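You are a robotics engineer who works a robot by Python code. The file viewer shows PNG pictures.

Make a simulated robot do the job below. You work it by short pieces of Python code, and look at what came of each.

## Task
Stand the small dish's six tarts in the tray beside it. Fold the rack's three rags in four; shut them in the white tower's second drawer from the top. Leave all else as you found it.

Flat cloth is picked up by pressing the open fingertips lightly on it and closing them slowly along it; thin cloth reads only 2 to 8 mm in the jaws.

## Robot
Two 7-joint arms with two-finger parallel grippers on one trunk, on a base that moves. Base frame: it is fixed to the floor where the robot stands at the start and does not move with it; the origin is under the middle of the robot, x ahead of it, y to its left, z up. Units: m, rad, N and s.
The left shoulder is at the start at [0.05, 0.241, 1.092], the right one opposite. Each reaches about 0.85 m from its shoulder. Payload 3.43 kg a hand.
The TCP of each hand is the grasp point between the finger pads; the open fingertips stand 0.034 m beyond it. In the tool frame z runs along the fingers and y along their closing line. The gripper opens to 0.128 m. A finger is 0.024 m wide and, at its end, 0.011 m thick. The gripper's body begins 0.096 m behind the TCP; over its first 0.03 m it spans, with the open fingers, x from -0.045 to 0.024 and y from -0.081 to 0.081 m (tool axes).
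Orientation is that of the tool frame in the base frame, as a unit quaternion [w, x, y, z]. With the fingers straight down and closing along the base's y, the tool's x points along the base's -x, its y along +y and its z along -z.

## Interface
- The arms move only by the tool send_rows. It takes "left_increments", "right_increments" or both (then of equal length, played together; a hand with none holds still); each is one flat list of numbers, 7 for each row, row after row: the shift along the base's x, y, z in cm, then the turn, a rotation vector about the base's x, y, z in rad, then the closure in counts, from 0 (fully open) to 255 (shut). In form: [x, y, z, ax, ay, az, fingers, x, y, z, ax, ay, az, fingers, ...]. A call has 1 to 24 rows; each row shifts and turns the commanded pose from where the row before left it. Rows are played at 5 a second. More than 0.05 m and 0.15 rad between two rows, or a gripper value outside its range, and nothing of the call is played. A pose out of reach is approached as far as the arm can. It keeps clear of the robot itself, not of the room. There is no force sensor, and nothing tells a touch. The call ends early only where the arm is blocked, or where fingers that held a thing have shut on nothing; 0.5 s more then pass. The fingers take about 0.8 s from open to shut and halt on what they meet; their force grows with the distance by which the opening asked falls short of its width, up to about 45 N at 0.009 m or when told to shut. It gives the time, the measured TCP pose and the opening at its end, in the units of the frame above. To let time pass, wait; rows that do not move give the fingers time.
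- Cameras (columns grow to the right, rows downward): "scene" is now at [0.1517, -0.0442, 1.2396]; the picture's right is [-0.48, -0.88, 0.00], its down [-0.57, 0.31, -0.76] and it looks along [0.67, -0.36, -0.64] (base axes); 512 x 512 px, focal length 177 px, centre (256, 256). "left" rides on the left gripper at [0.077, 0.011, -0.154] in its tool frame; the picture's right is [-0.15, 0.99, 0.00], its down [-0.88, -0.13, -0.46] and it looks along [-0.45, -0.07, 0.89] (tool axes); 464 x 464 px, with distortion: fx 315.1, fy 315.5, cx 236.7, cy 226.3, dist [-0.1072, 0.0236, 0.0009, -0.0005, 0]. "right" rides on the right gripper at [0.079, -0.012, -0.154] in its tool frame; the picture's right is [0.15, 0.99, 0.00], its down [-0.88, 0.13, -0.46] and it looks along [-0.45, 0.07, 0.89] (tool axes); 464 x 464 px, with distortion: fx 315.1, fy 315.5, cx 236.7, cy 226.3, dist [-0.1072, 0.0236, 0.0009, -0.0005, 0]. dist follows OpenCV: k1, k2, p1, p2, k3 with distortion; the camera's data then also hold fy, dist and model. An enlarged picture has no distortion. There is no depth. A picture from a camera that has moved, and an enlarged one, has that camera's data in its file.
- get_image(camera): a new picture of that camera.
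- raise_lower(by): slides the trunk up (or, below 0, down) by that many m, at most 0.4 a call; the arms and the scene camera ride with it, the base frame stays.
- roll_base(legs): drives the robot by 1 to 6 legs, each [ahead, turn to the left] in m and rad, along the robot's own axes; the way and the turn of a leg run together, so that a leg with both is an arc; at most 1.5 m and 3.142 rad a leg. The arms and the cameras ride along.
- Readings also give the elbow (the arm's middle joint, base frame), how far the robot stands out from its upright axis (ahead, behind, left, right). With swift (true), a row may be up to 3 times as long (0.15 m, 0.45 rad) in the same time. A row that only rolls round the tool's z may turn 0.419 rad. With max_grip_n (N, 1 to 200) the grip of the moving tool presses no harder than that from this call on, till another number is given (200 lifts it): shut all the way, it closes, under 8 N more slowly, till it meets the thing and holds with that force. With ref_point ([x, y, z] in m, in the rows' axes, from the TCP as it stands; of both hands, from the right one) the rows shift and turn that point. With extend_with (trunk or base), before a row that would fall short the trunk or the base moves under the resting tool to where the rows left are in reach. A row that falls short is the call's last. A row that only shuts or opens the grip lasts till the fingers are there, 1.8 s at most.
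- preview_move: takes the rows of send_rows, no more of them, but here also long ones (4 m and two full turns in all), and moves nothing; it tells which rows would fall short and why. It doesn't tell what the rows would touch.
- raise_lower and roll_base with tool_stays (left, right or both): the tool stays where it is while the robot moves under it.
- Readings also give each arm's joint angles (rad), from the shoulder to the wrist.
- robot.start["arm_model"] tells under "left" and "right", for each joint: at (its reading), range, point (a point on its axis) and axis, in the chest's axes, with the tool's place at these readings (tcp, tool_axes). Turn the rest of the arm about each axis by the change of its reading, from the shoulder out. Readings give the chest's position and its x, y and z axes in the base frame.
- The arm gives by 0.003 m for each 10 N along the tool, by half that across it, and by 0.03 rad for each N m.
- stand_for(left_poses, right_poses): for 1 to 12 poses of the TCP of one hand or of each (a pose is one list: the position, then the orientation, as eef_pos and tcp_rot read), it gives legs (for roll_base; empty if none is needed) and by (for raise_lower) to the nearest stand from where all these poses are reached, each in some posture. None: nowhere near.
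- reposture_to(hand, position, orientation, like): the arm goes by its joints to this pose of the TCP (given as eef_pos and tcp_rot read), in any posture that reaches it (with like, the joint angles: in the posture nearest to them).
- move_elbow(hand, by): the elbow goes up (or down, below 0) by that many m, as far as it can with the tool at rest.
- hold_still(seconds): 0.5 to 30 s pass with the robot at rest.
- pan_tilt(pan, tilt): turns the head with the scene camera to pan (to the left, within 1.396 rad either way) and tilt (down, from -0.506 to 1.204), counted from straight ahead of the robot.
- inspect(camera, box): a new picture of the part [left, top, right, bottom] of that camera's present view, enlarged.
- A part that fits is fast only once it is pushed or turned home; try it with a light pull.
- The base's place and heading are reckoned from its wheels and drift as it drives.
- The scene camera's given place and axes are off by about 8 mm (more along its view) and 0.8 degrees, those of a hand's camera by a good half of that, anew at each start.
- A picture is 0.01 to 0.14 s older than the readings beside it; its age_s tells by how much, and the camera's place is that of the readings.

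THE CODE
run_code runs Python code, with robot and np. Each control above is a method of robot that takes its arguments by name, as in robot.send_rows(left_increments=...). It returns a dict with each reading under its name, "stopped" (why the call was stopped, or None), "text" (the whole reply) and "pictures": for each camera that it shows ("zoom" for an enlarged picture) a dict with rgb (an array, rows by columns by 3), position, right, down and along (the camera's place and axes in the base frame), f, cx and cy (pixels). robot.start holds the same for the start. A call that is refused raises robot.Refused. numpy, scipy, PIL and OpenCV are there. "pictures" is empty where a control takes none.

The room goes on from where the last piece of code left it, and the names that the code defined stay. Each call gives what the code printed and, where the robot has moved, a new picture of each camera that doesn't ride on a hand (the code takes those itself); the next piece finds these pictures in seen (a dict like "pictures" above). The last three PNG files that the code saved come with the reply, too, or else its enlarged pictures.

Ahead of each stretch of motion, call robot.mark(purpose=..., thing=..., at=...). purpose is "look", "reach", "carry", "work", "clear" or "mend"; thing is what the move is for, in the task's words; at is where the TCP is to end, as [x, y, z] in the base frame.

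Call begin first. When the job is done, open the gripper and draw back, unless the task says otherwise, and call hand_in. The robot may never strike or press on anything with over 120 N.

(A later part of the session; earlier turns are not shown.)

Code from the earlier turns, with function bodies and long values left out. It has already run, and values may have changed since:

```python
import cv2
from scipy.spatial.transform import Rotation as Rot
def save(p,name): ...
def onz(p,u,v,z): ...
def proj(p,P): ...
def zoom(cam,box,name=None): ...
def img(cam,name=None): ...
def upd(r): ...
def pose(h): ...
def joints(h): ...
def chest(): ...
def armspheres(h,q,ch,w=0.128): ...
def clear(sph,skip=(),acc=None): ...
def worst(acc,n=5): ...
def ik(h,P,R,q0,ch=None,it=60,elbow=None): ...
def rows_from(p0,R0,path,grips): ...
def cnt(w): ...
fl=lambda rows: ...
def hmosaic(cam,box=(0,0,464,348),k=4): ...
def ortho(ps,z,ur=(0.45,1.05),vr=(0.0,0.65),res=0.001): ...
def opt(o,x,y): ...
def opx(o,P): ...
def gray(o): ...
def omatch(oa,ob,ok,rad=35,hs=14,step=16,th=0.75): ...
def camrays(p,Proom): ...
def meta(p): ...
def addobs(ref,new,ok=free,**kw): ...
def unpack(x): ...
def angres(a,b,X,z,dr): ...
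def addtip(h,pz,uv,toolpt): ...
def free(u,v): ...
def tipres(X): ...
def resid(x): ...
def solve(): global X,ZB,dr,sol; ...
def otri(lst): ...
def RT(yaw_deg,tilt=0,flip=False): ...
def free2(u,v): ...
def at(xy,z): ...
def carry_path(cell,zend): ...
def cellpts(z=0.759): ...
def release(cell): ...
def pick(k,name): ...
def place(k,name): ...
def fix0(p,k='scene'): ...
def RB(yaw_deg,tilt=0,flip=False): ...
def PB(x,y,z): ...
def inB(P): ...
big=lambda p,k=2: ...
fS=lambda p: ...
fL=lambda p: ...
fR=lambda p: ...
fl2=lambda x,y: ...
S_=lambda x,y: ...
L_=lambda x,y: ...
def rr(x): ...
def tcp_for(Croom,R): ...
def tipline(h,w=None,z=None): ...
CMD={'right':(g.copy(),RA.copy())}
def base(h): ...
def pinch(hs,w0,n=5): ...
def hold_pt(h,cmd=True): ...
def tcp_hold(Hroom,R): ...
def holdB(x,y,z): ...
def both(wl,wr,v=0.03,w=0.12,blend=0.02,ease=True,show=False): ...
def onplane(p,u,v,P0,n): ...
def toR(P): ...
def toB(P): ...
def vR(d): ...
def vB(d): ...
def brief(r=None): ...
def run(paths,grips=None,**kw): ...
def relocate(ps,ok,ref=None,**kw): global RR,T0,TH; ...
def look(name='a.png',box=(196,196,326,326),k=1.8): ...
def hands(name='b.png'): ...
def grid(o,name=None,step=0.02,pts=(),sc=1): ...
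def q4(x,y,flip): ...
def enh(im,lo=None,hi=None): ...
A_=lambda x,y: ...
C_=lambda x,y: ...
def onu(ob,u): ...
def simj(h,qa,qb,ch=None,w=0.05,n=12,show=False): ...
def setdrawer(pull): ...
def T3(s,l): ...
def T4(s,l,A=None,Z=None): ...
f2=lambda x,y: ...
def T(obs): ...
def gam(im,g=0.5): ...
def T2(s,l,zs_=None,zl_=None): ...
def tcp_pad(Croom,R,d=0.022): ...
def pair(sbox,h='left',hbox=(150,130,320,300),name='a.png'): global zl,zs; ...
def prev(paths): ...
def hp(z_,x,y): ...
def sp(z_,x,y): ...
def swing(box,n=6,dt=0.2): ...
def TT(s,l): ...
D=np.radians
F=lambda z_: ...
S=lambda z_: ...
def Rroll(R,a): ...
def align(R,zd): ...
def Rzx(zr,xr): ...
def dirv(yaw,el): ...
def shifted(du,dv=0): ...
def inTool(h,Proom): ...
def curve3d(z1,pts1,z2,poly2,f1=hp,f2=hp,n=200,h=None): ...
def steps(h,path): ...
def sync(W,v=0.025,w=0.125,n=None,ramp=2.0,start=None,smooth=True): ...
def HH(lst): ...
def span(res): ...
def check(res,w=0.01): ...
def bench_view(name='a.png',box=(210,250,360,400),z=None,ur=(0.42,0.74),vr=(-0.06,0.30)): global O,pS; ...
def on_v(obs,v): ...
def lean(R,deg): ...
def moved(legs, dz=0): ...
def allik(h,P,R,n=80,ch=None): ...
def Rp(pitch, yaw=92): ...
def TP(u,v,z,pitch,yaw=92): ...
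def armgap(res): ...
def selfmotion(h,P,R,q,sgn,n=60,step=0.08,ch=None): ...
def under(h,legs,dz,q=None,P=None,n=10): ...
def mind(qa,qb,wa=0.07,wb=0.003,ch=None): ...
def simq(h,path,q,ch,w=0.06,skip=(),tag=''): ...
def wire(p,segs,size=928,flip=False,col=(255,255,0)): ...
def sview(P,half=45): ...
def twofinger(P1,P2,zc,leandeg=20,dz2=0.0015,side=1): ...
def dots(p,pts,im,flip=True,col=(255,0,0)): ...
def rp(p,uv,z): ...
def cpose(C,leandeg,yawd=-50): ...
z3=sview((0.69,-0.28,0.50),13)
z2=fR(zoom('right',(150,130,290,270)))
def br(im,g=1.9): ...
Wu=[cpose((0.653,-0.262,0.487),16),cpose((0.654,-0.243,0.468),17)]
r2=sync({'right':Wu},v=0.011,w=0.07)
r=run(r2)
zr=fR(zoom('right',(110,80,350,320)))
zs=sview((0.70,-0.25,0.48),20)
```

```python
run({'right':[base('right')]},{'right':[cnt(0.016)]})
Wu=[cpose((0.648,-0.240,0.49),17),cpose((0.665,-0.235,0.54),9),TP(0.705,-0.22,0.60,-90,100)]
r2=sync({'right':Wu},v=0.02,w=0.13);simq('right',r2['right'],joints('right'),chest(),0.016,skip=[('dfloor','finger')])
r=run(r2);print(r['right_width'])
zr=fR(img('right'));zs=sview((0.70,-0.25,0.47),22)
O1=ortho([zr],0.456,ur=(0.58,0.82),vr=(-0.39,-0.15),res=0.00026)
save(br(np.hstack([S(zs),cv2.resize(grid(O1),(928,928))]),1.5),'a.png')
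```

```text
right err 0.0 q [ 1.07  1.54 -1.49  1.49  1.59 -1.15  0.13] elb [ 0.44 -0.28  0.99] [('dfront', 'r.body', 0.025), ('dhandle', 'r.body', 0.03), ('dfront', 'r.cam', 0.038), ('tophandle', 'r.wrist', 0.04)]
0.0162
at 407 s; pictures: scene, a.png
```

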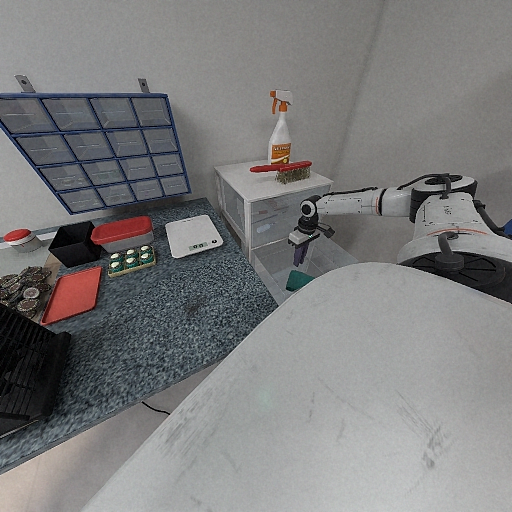

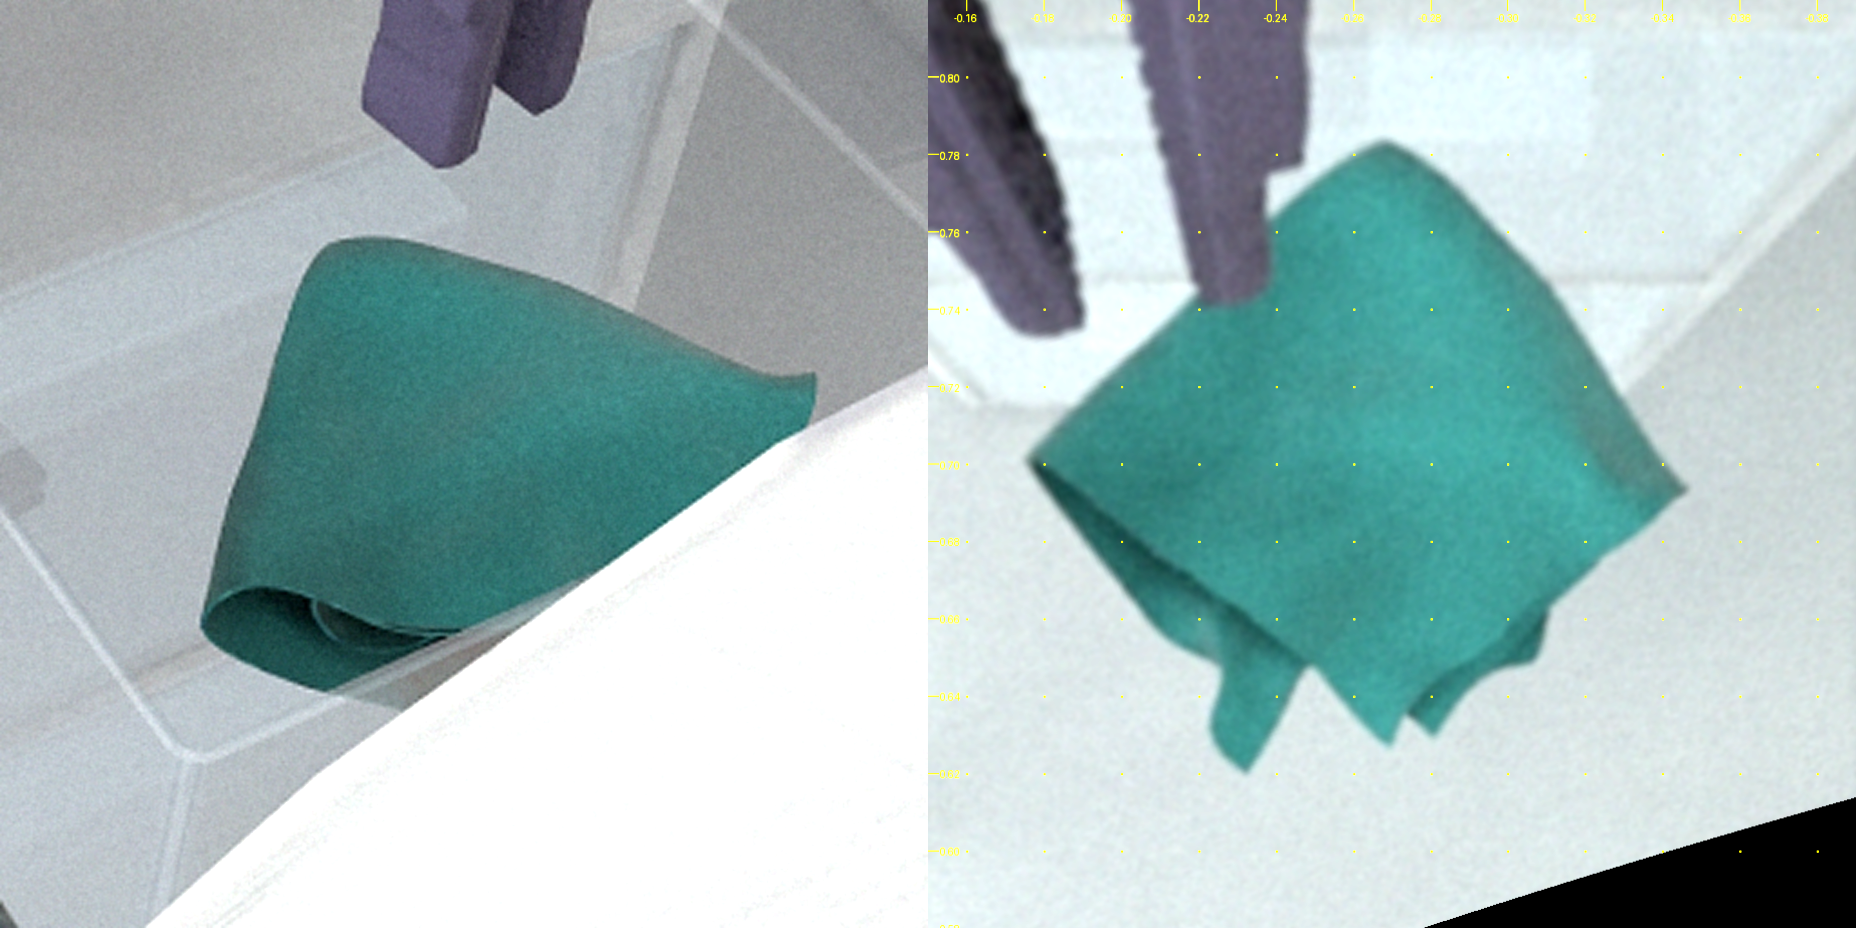

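```python
x,y=proj(zr,toB([0.665,-0.262,0.456]))[0]
z2=fR(zoom('right',(int(x-80),int(y-80),int(x+80),int(y+80))));z3=sview((0.69,-0.22,0.47),11)
def st(im):
    a=im.astype(float);g=a[...,1];m=(a[...,1]>a[...,0]*1.5);lo,hi=np.percentile(g[m],[0.5,99.5]);return np.clip((a-lo*0.7)*235/(hi-lo*0.7),0,255).astype(np.uint8)
save(np.hstack([st(S(z3)),st(F(z2))]),'a.png')
```

```text
at 407 s; pictures: a.png
```

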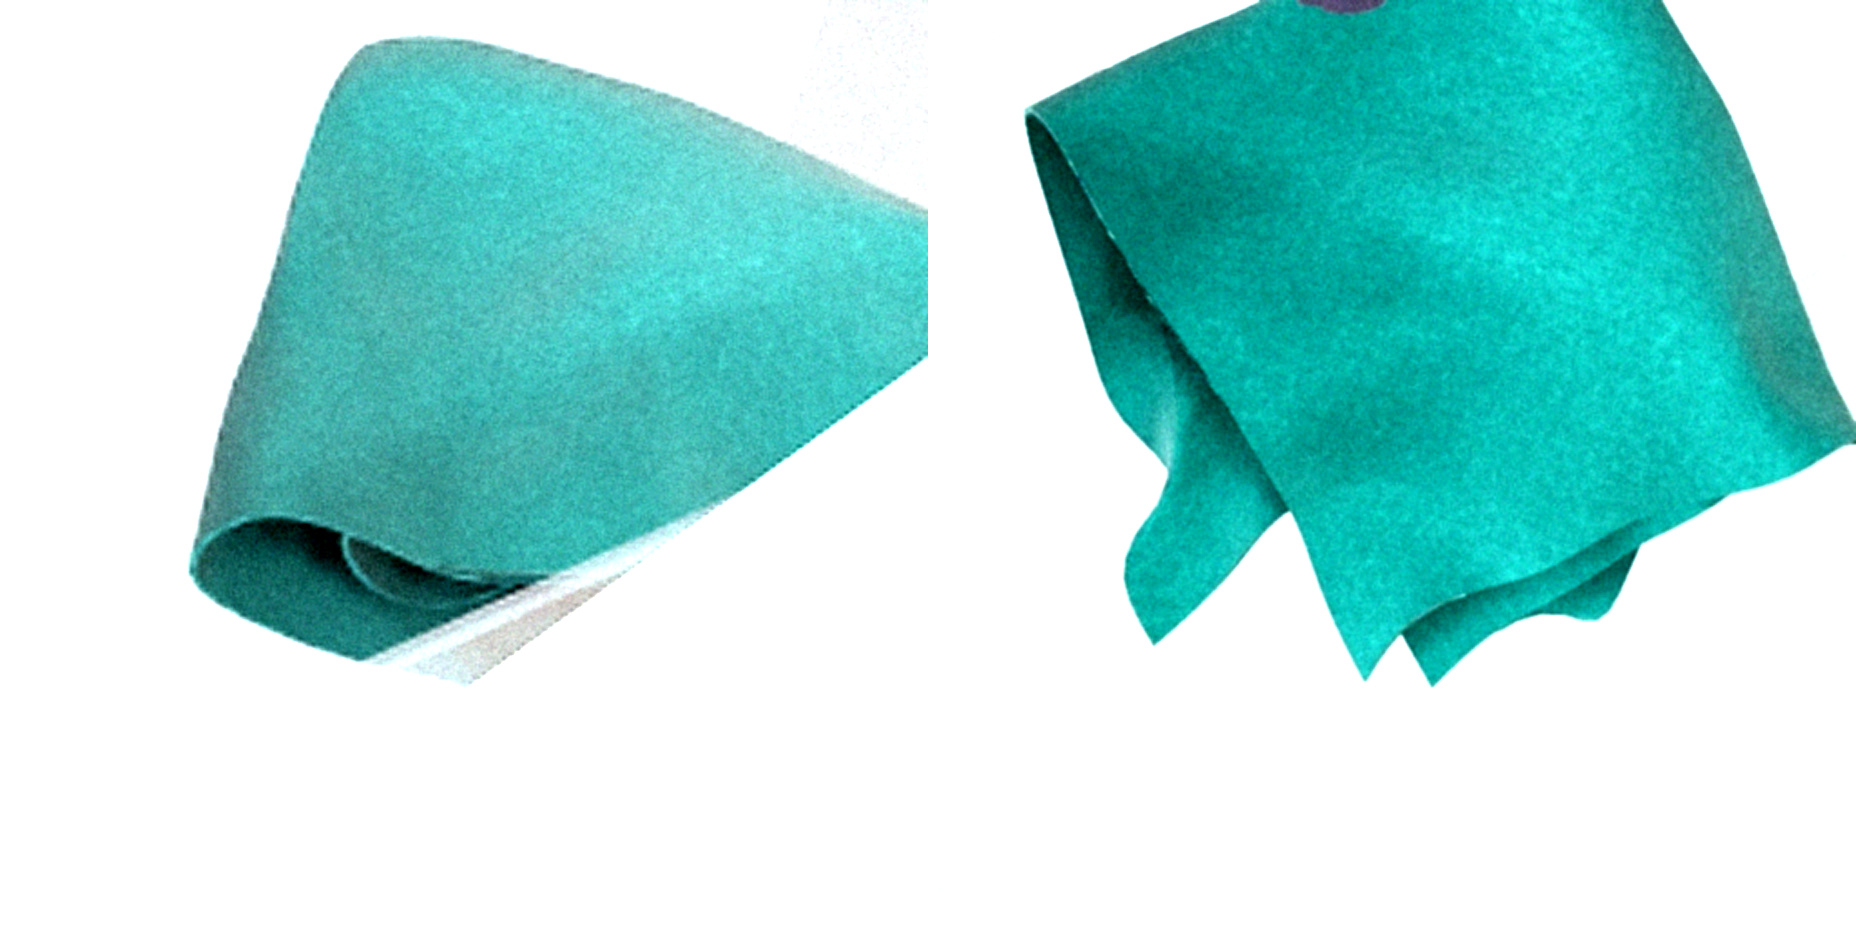

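```python
print('tube end',T([sp(zs,816,373),rp(zr,(0.6935,-0.346),0.456)]),'spine end',T([sp(zs,202,625),rp(zr,(0.701,-0.176),0.456)]))
def flatpose(C,yawc,roll=0,leanx=0):
    # closing axis at room yaw yawc (toward +), camera 90 deg to its left; roll>0 lowers the finger on the minus side
    m=dirv(yawc,0);c=dirv(yawc+90,0);R=Rzx((0,0,-1),c)
    R=Rot.from_rotvec(vB(-c)*D(roll)).as_matrix()@Rot.from_rotvec(vB(-m)*D(leanx)).as_matrix()@R
    return tcp_pad(C,R,0.034),R
E_=np.array([0.674,-0.323]);m_=dirv(32,0)[:2]
pE,RE=flatpose((*(E_+0.004*m_),0.4515),32,roll=2)
print(vR(RE[:,0]).round(2),vR(RE[:,1]).round(2),vR(RE[:,2]).round(2))
Wf=[(pE+vB(np.array([0.012,0.025,0.075])),RE),(pE+[0,0,0.028],RE)]
r2=sync({'right':Wf},v=0.02,w=0.14)
q=simq('right',r2['right'],joints('right'),chest(),0.03,skip=[('dfloor','finger')]);simq('right',[(pE,RE)],q,chest(),0.03,skip=[('dfloor','finger')]);prev(r2);print(len(r2['right']))
```

```text
tube end (array([ 0.692, -0.343,  0.465]), array([0.0003, 0.0003])) spine end (array([ 0.702, -0.176,  0.455]), array([0.0004, 0.0004]))
[-0.53  0.85  0.  ] [0.85 0.53 0.03] [ 0.03  0.02 -1.  ]
 right err 0.0 q [ 0.77  1.4  -1.62  1.03  2.01 -0.77  0.81] elb [ 0.46 -0.27  0.95] [('dright', 'r.body', 0.009), ('dfront', 'r.body', 0.017), ('dfront', 'r.cam', 0.021), ('dhandle', 'r.body', 0.026)]
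 right err 0.0 q [ 0.71  1.32 -1.63  0.92  2.09 -0.74  0.74] elb [ 0.47 -0.26  0.93] [('dright', 'r.body', 0.009), ('dfront', 'r.body', 0.017), ('dfront', 'r.cam', 0.021), ('dhandle', 'r.cam', 0.026)]
every row is in reach
13
at 407 s; pictures: scene
```

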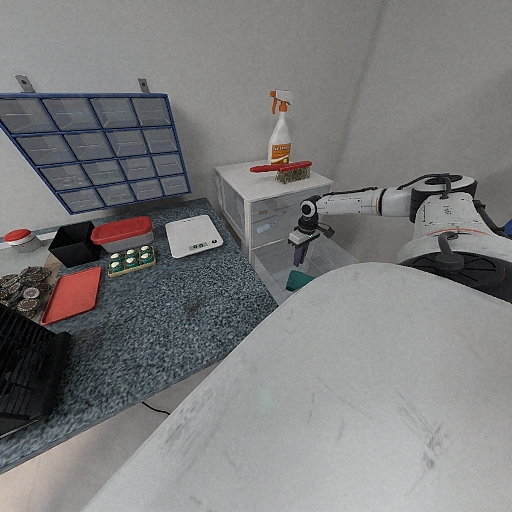

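```python
pE,RE=flatpose((*(E_+0.004*m_),0.4515),31,roll=2,leanx=2)
print(vR(RE[:,2]).round(3))
Wf=[(pE+vB(np.array([0.012,0.025,0.075])),RE),(pE+[0,0,0.030],RE)]
r2=sync({'right':Wf},v=0.02,w=0.14)
q=simq('right',r2['right'],joints('right'),chest(),0.03,skip=[('dfloor','finger')])
robot.mark(purpose='mend',thing='teal rag: open the second fold to undo the tuck',at=[float(x) for x in pE])
zr0=zr
r=run(r2,{'right':cnt(0.03)})
zr=fR(zoom('right',(110,40,350,280)))
O1=ortho([zr],0.456,ur=(0.60,0.74),vr=(-0.37,-0.23),res=0.00015)
save(br(np.hstack([F(zr),cv2.resize(grid(O1,pts=[tuple(E_)]),(928,928))]),1.7),'a.png')
```

```text
[ 0.048 -0.012 -0.999]
 right err 0.0 q [ 0.78  1.43 -1.63  1.09  1.93 -0.73  0.91] elb [ 0.45 -0.27  0.96] [('dfront', 'r.body', 0.014), ('dright', 'r.body', 0.014), ('dfront', 'r.cam', 0.02), ('dhandle', 'r.body', 0.02)]
at 410 s; pictures: scene, a.png
```

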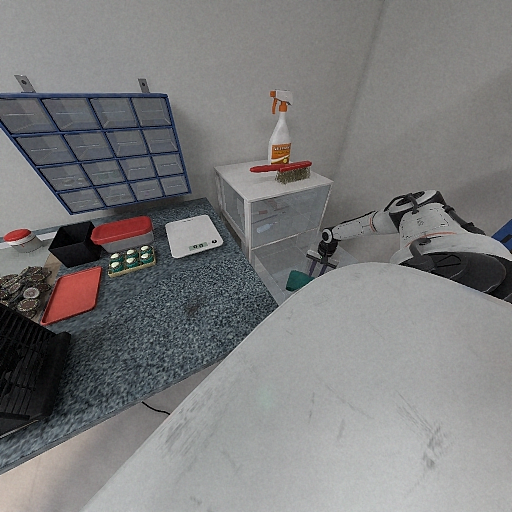

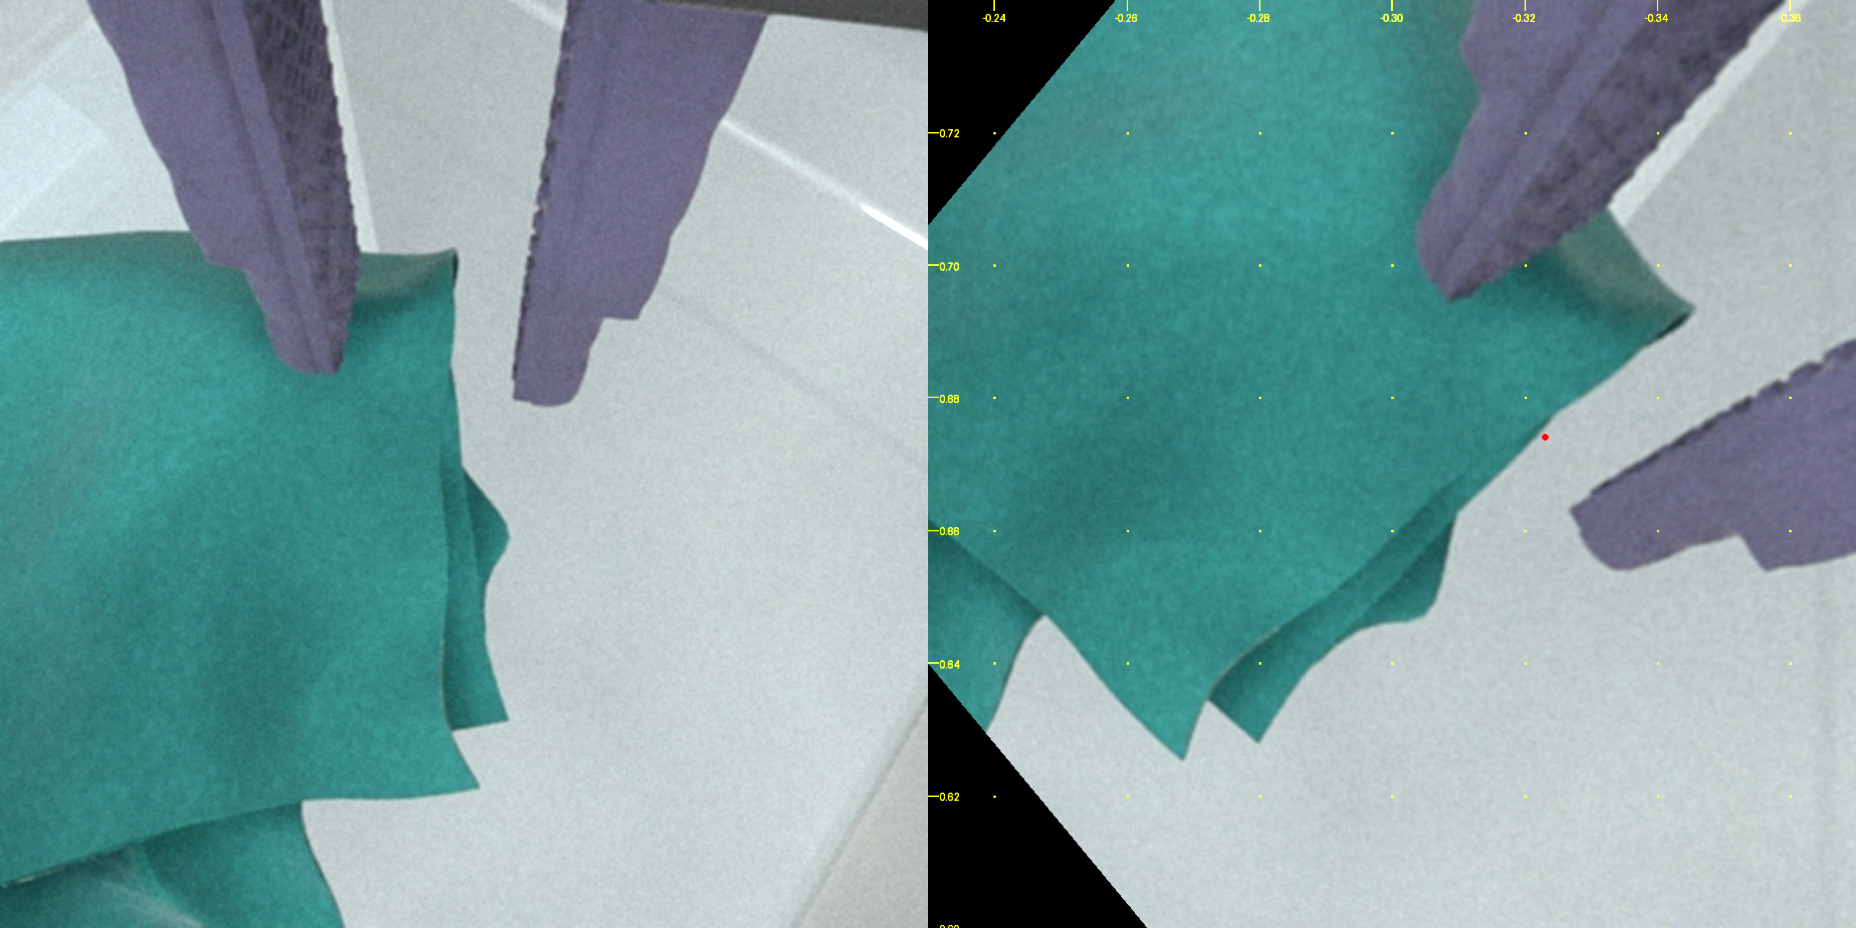

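```python
r=run({'right':[(pE+[0,0,0.016],RE),(pE+[0,0,0.004],RE),(pE+[0,0,-0.003],RE)]})
print((vR(pose('right')[0]-CMD['right'][0])*1000).round(2))
za=fR(zoom('right',(150,110,320,280)))
r=run({'right':[base('right')]*3},{'right':[cnt(0.021),cnt(0.013),255]},max_grip_n=18)
print((vR(pose('right')[0]-CMD['right'][0])*1000).round(2),r['right_width'])
zr=fR(zoom('right',(150,110,320,280)))
save(br(np.hstack([F(za),F(zr)]),2),'a.png')
```

```text
right off by mm [ 1.  -0.7  3.1]
[ 0.96 -0.72  3.14]
right off by mm [ 2.4 -0.7  3.6]
[ 2.44 -0.73  3.64] 0.0027
at 413 s; pictures: scene, a.png
```

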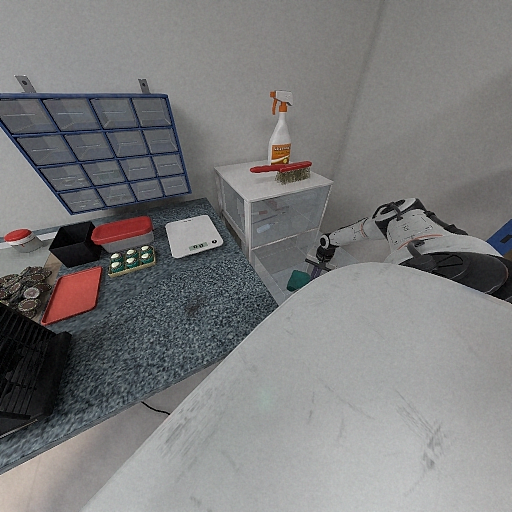

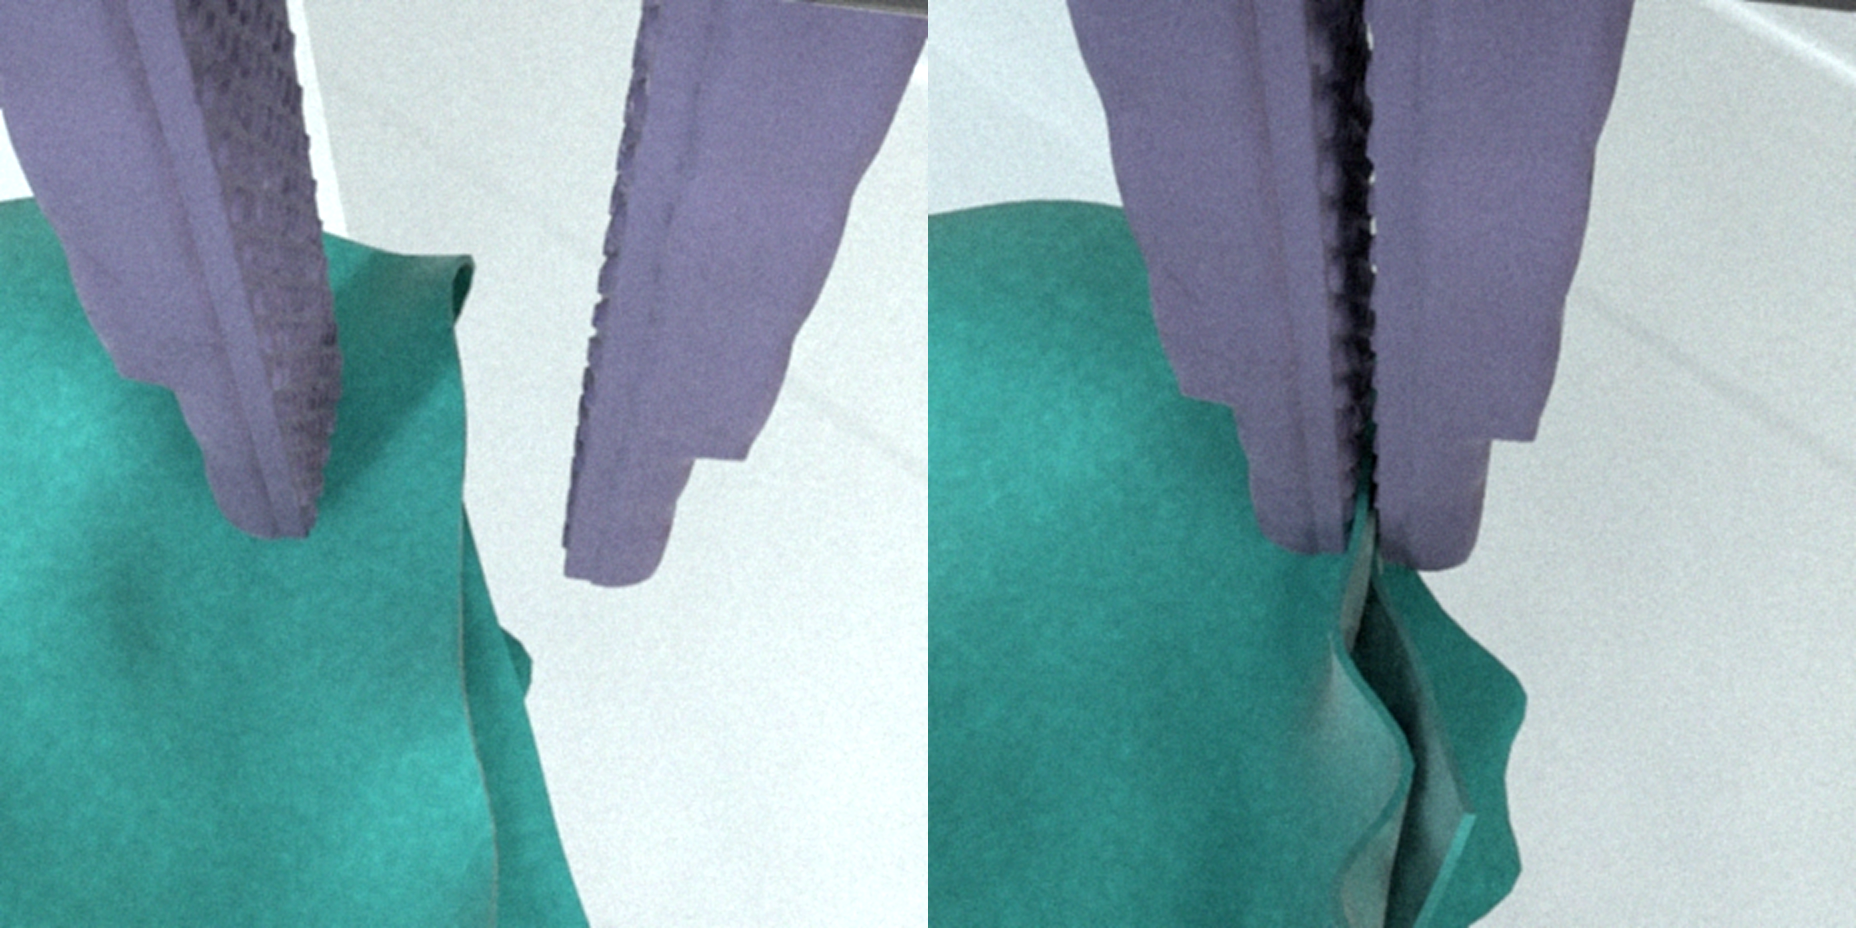

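```python
Wu=[flatpose((0.679,-0.318,0.468),31,2,2),flatpose((0.692,-0.300,0.51),33,0,2),flatpose((0.712,-0.275,0.548),36,0,2)]
r2=sync({'right':Wu},v=0.016,w=0.1);simq('right',r2['right'],joints('right'),chest(),0.003,skip=[('dfloor','finger')])
r=run(r2);print(r['right_width'])
zr=fR(zoom('right',(90,20,350,280)));zs=sview((0.70,-0.26,0.49),22);save(br(np.hstack([S(zs),F(zr)]),1.7),'a.png')
```

```text
right err 0.0 q [ 1.01  1.47 -1.61  1.25  1.68 -0.98  1.06] elb [ 0.45 -0.27  0.98] [('dfront', 'r.body', 0.014), ('dright', 'r.body', 0.015), ('dfront', 'r.cam', 0.02), ('dhandle', 'r.body', 0.021)]
0.0027
at 416 s; pictures: scene, a.png
```

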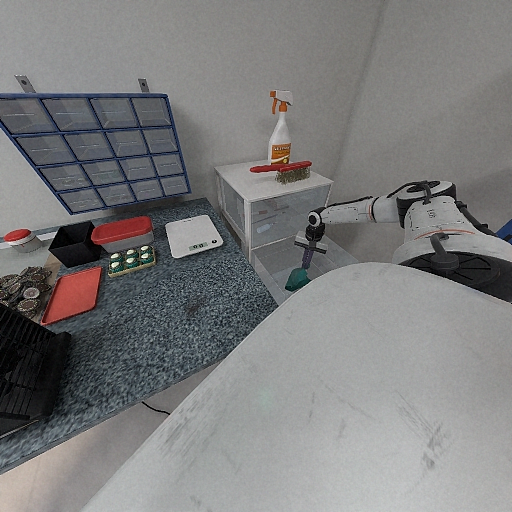

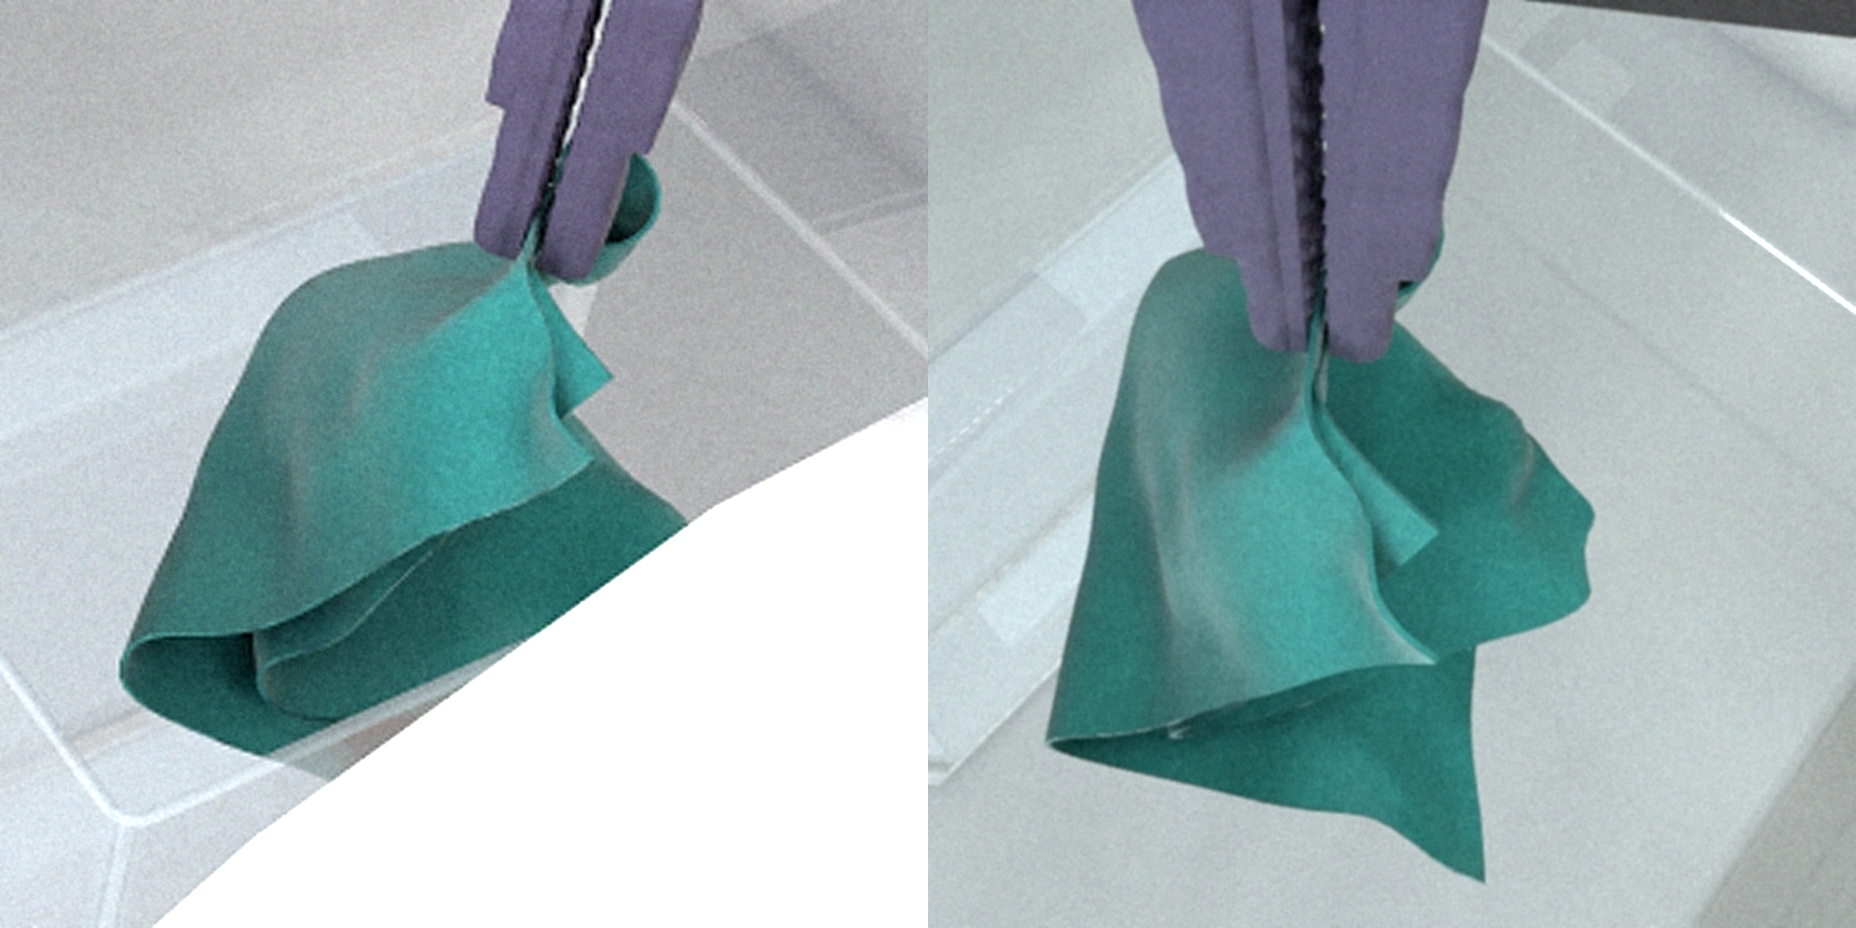

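```python
Wu=[flatpose((0.716,-0.262,0.60),42,0,2),flatpose((0.712,-0.25,0.67),55,0,1),flatpose((0.70,-0.23,0.735),70,0,0)]
r2=sync({'right':Wu},v=0.02,w=0.09);simq('right',r2['right'],joints('right'),chest(),0.003,skip=[('dfloor','finger')])
r=run(r2);print(r['right_width'])
zr=fR(zoom('right',(110,20,350,260)));zs=sview((0.70,-0.23,0.62),40);save(br(np.hstack([S(zs),F(zr)]),1.4),'a.png')
```

```text
right err 0.0 q [ 1.26  1.66 -1.29  1.58  1.6  -1.54  0.64] elb [ 0.41 -0.3   1.01] [('tophandle', 'r.body', 0.005), ('tower', 'r.body', 0.019), ('tophandle', 'r.wrist', 0.035), ('tophandle', 'r.fore', 0.042)]
0.0027
at 419 s; pictures: scene, a.png
```

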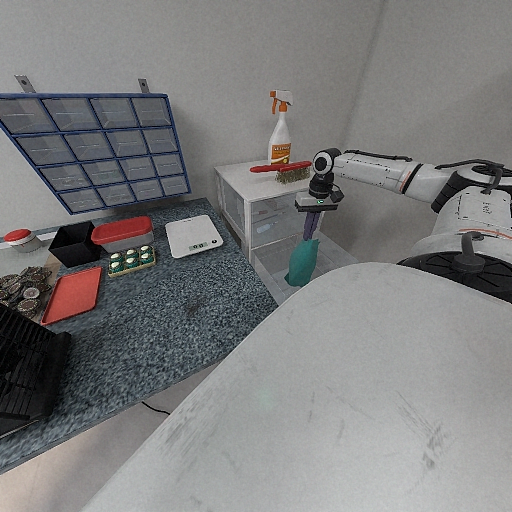

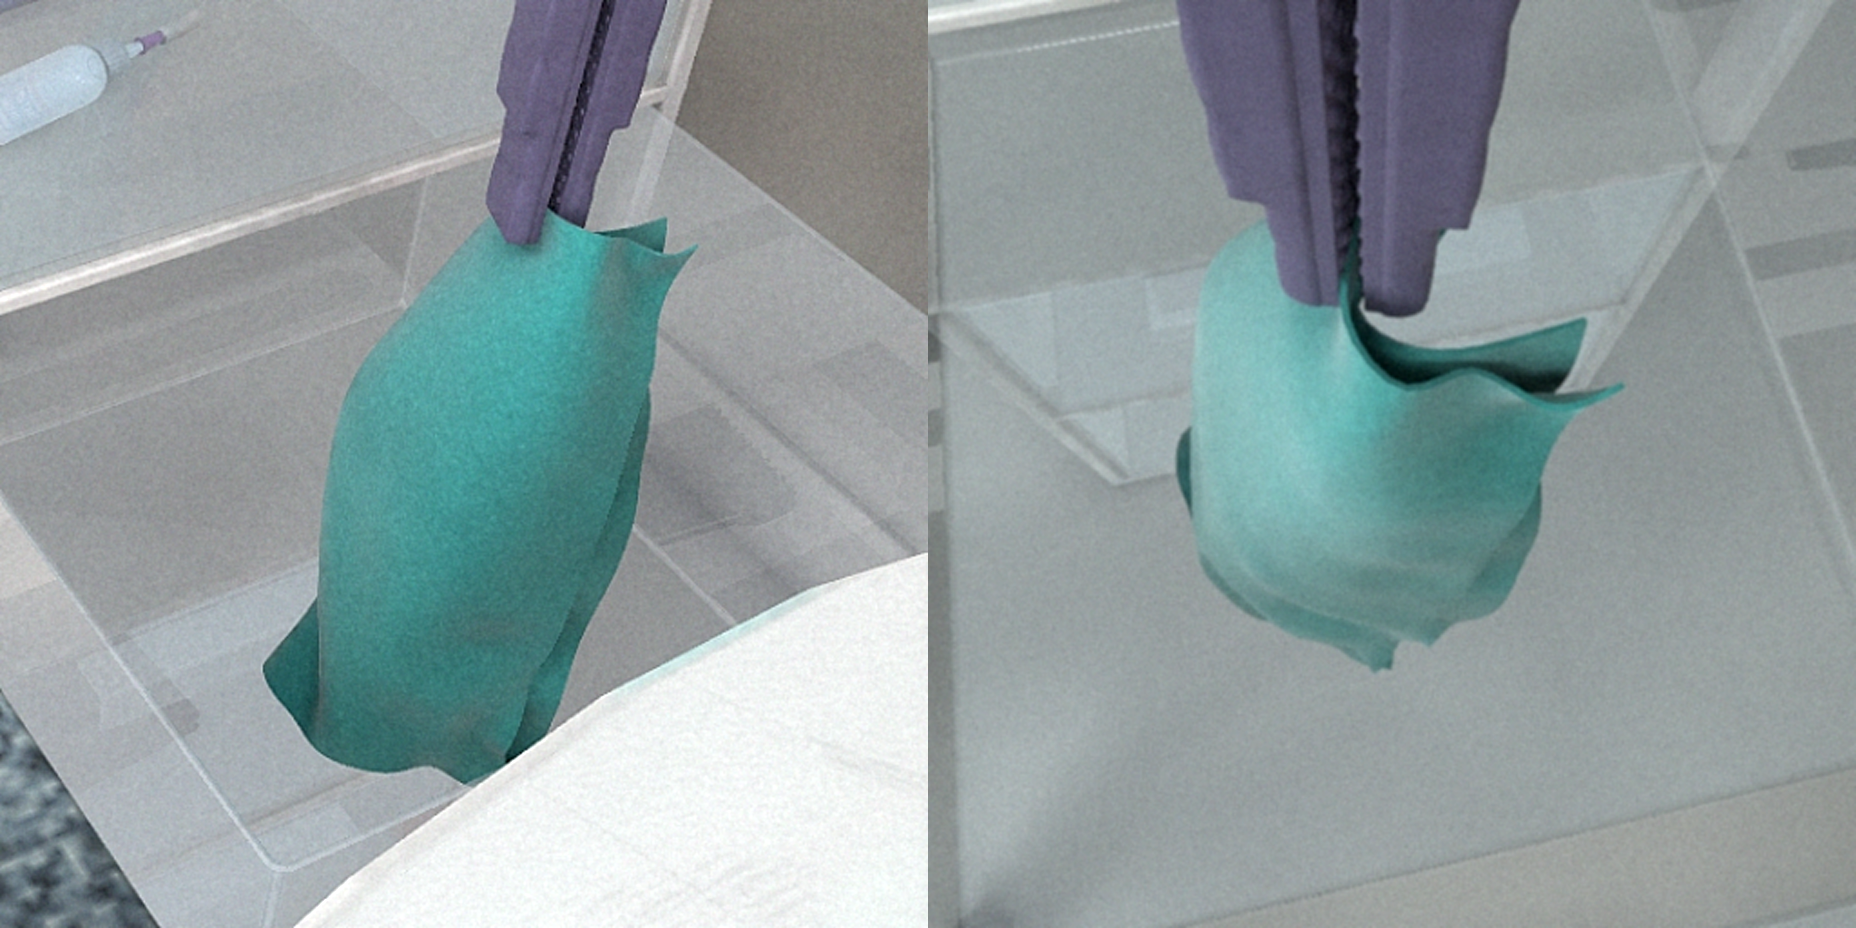

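```python
def gate(h,path,q=None,ch=None,w=0.01,skip=(),lim=0.012):
    q=joints(h) if q is None else q;ch=chest() if ch is None else ch;acc={};me=0
    for x in path:
        q,e,pts=ik(h,x[0],x[1],q,ch);clear(armspheres(h,q,ch,w),skip,acc);me=max(me,e)
    ws=worst(acc,3);print(h,'err',round(me,4),'q',q.round(2),ws)
    assert ws[0][2]>=lim,'too close'
    return q
c=chest()
for k in np.linspace(0,0.17,6): print(worst(clear(armspheres('right',joints('right'),(c[0]+[0,0,k],c[1]),0.003)),1),end='')
robot.mark(purpose='mend',thing='teal rag: take the strip back to the bench',at=[float(x) for x in pose('right')[0]+[0,0,0.17]])
r=upd(robot.raise_lower(by=0.17));CMD.clear();print(r['stopped'],r['right_width'])
zr=fR(zoom('right',(110,20,350,260)));zs=sview((0.70,-0.23,0.79),40);save(br(np.hstack([S(zs),F(zr)]),1.3),'a.png')
```

```text
[('tophandle', 'r.body', 0.026)][('tophandle', 'r.body', 0.045)][('spray', 'r.body', 0.068)][('spray', 'r.body', 0.068)][('spray', 'r.body', 0.068)][('spray', 'r.body', 0.068)]None 0.0027
at 422 s; pictures: scene, a.png
```

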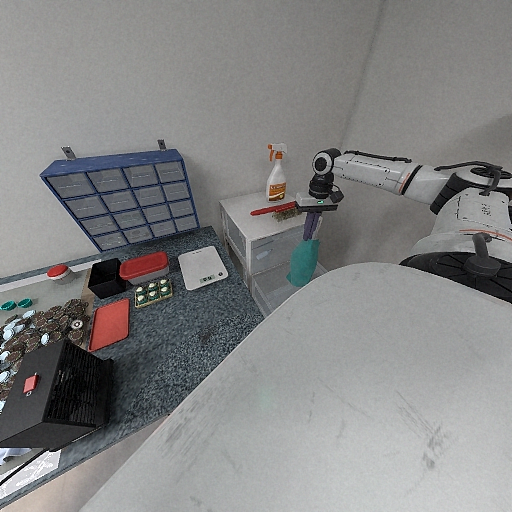

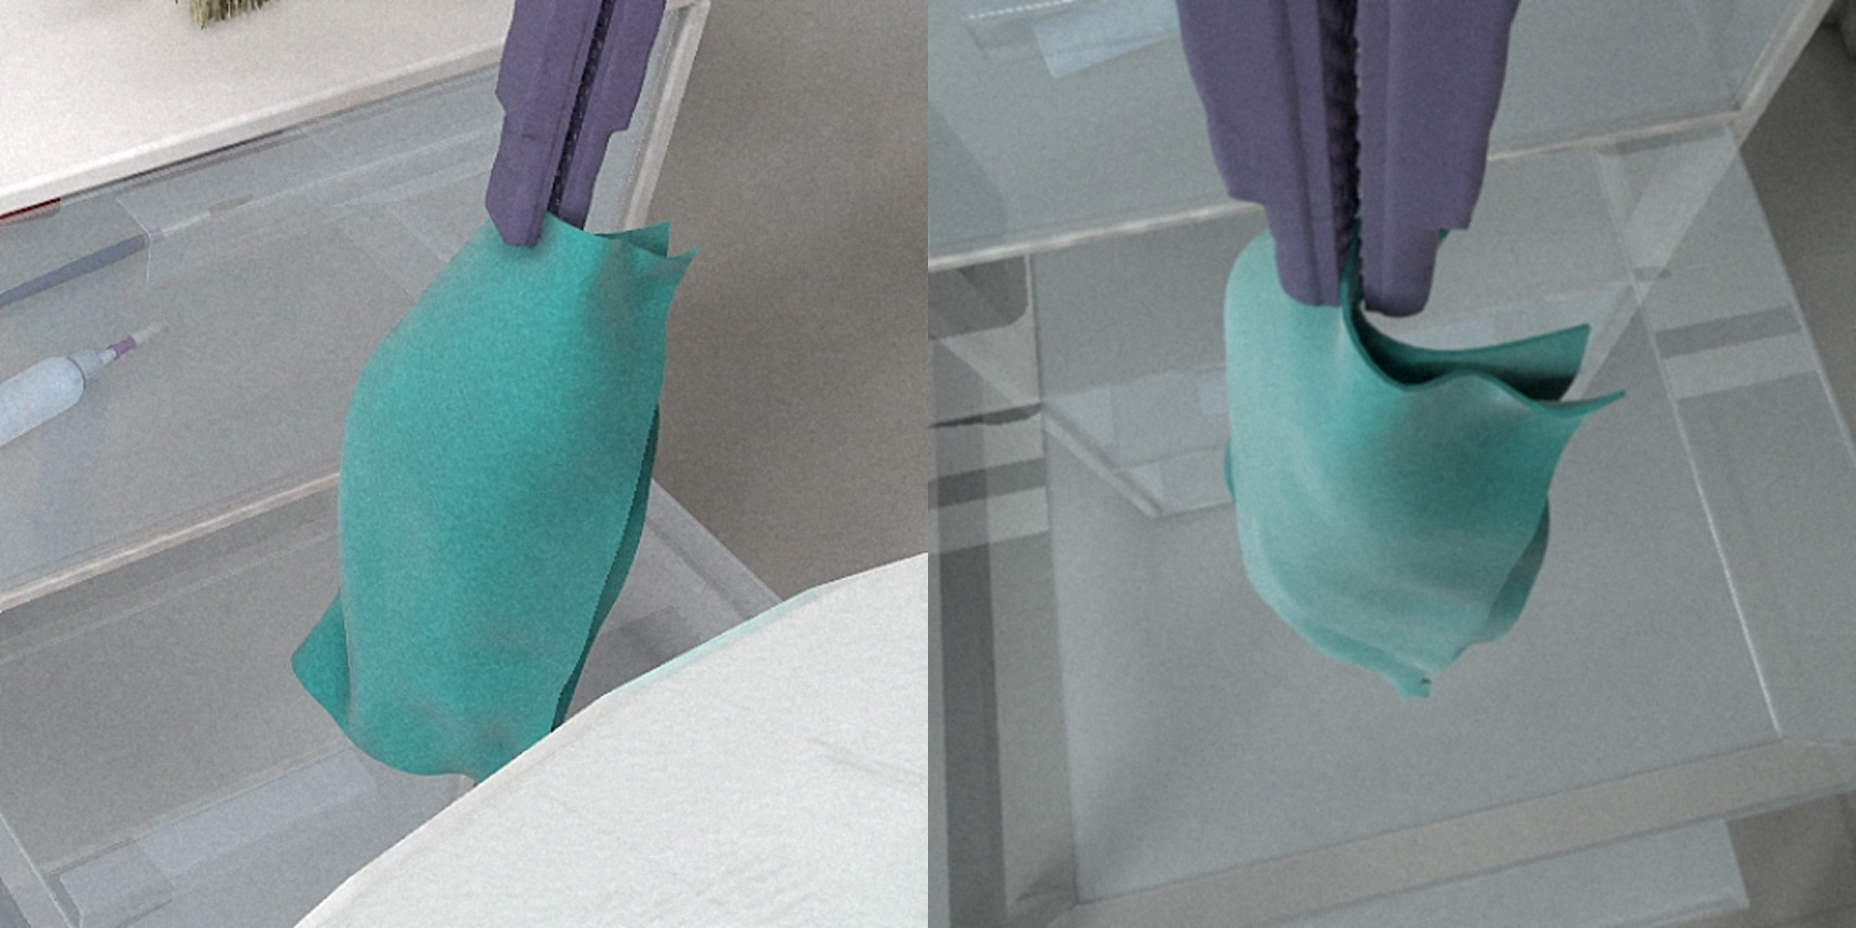

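```python
Wu=[TP(0.675,-0.15,0.915,-90,78),TP(0.635,-0.035,0.915,-90,88),TP(0.63,0.0,0.895,-90,90)]
r2=sync({'right':Wu},v=0.022,w=0.09);gate('right',r2['right']);prev(r2)
r=run(r2);print(r['right_width'])
r=upd(robot.pan_tilt(pan=-0.15,tilt=0.62))
zr=fR(zoom('right',(110,20,350,260)));zs=sview((0.62,0.0,0.78),55);save(br(np.hstack([S(zs),F(zr)]),1.2),'a.png')
```

```text
right err 0.0 q [ 1.32  1.39 -1.34  2.14  1.53 -1.58  1.11] [('spray', 'r.body', 0.071), ('post', 'r.fore', 0.08), ('post', 'r.upper', 0.08)]
every row is in reach
0.0027
at 426 s; pictures: scene, a.png
```

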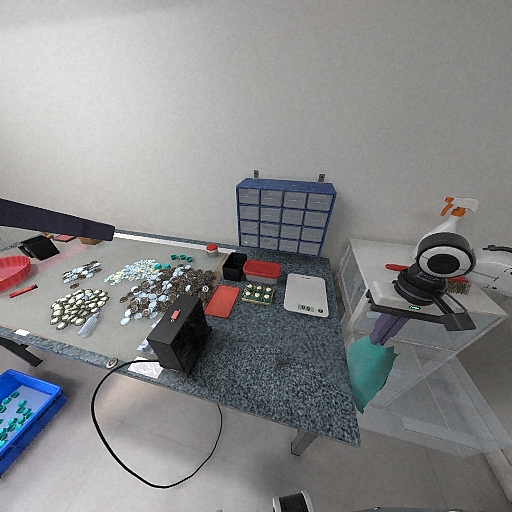

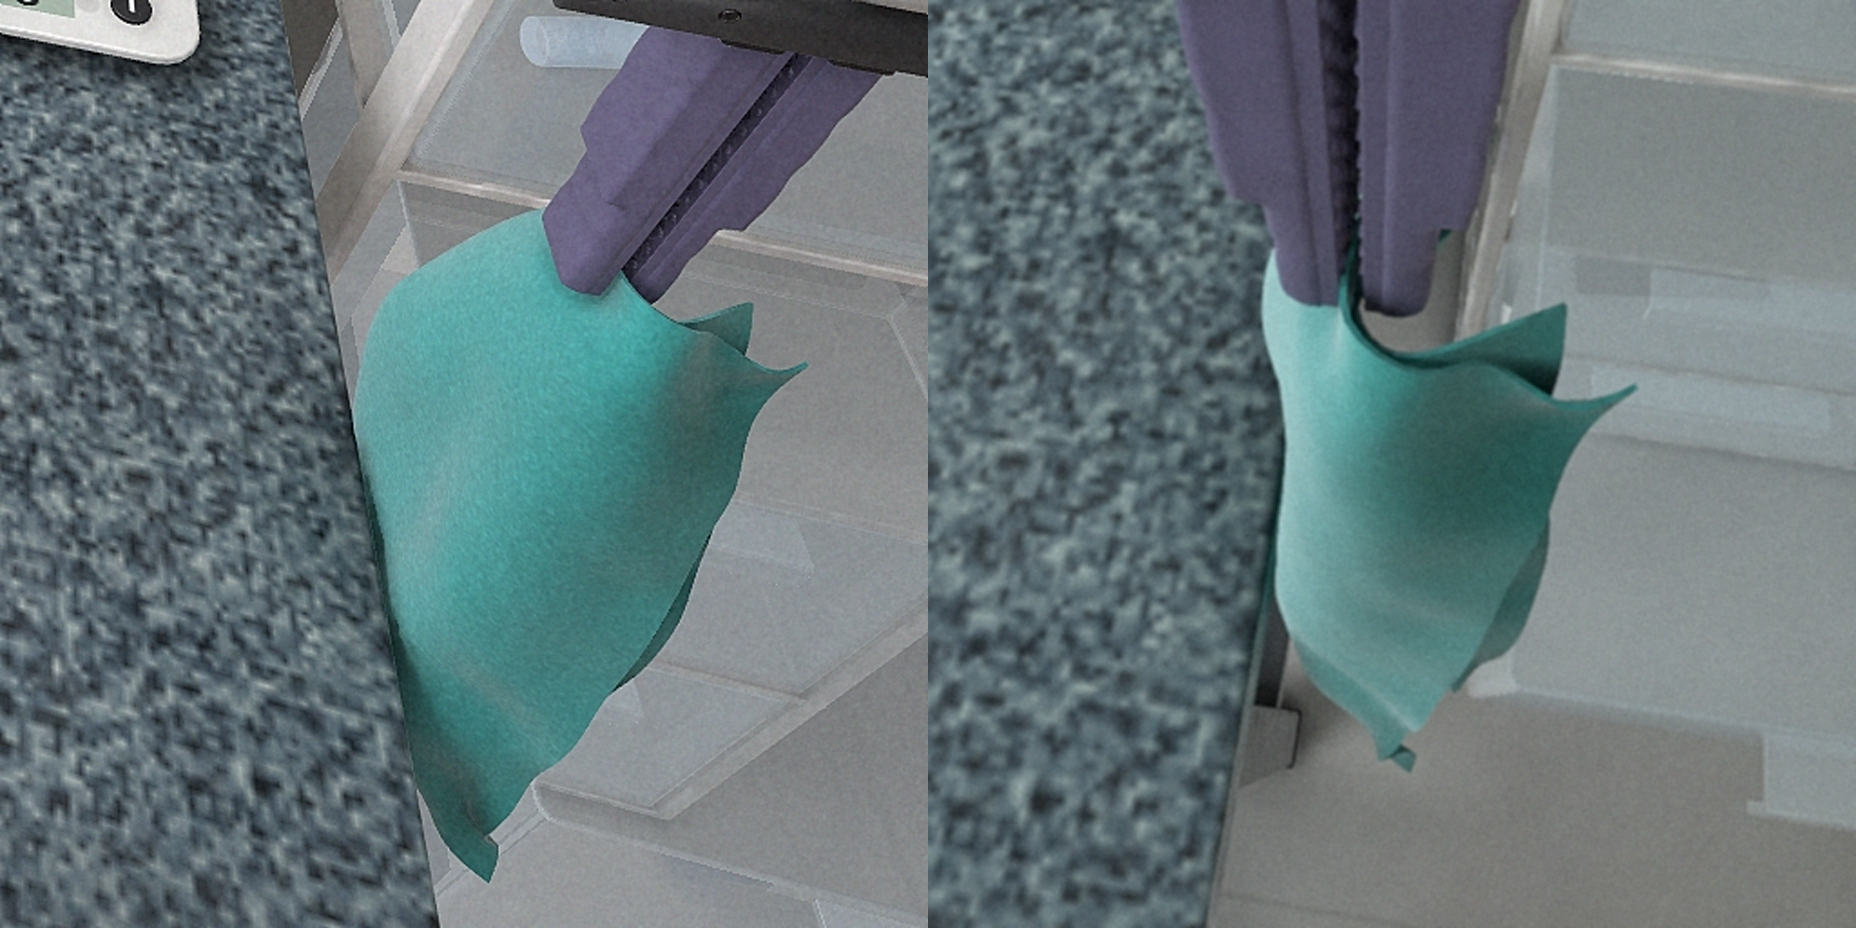

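```python
Wu=[TP(0.63,0.022,0.85,-92,90),TP(0.63,0.06,0.815,-98,90),TP(0.63,0.12,0.803,-104,90),TP(0.63,0.175,0.80,-106,90)]
r2=sync({'right':Wu},v=0.018,w=0.09);gate('right',r2['right']);prev(r2)
robot.mark(purpose='mend',thing='teal rag: lay the strip on the bench',at=[float(x) for x in Wu[-1][0]])
r=run(r2);print(r['right_width'],joints('right').round(2))
zr=fR(img('right'));zs=sview((0.60,0.08,0.76),62);save(br(np.hstack([S(zs),F(zr)]),1.1),'a.png')
```

```text
right err 0.0 q [ 1.21  0.55 -1.48  1.72  1.24 -1.8   1.52] [('bench', 'r.finger', 0.049), ('leg', 'r.finger', 0.112), ('scale', 'r.finger', 0.141)]
every row is in reach
0.0027 [ 1.24  0.56 -1.51  1.72  1.26 -1.77  1.53]
at 429 s; pictures: scene, a.png
```

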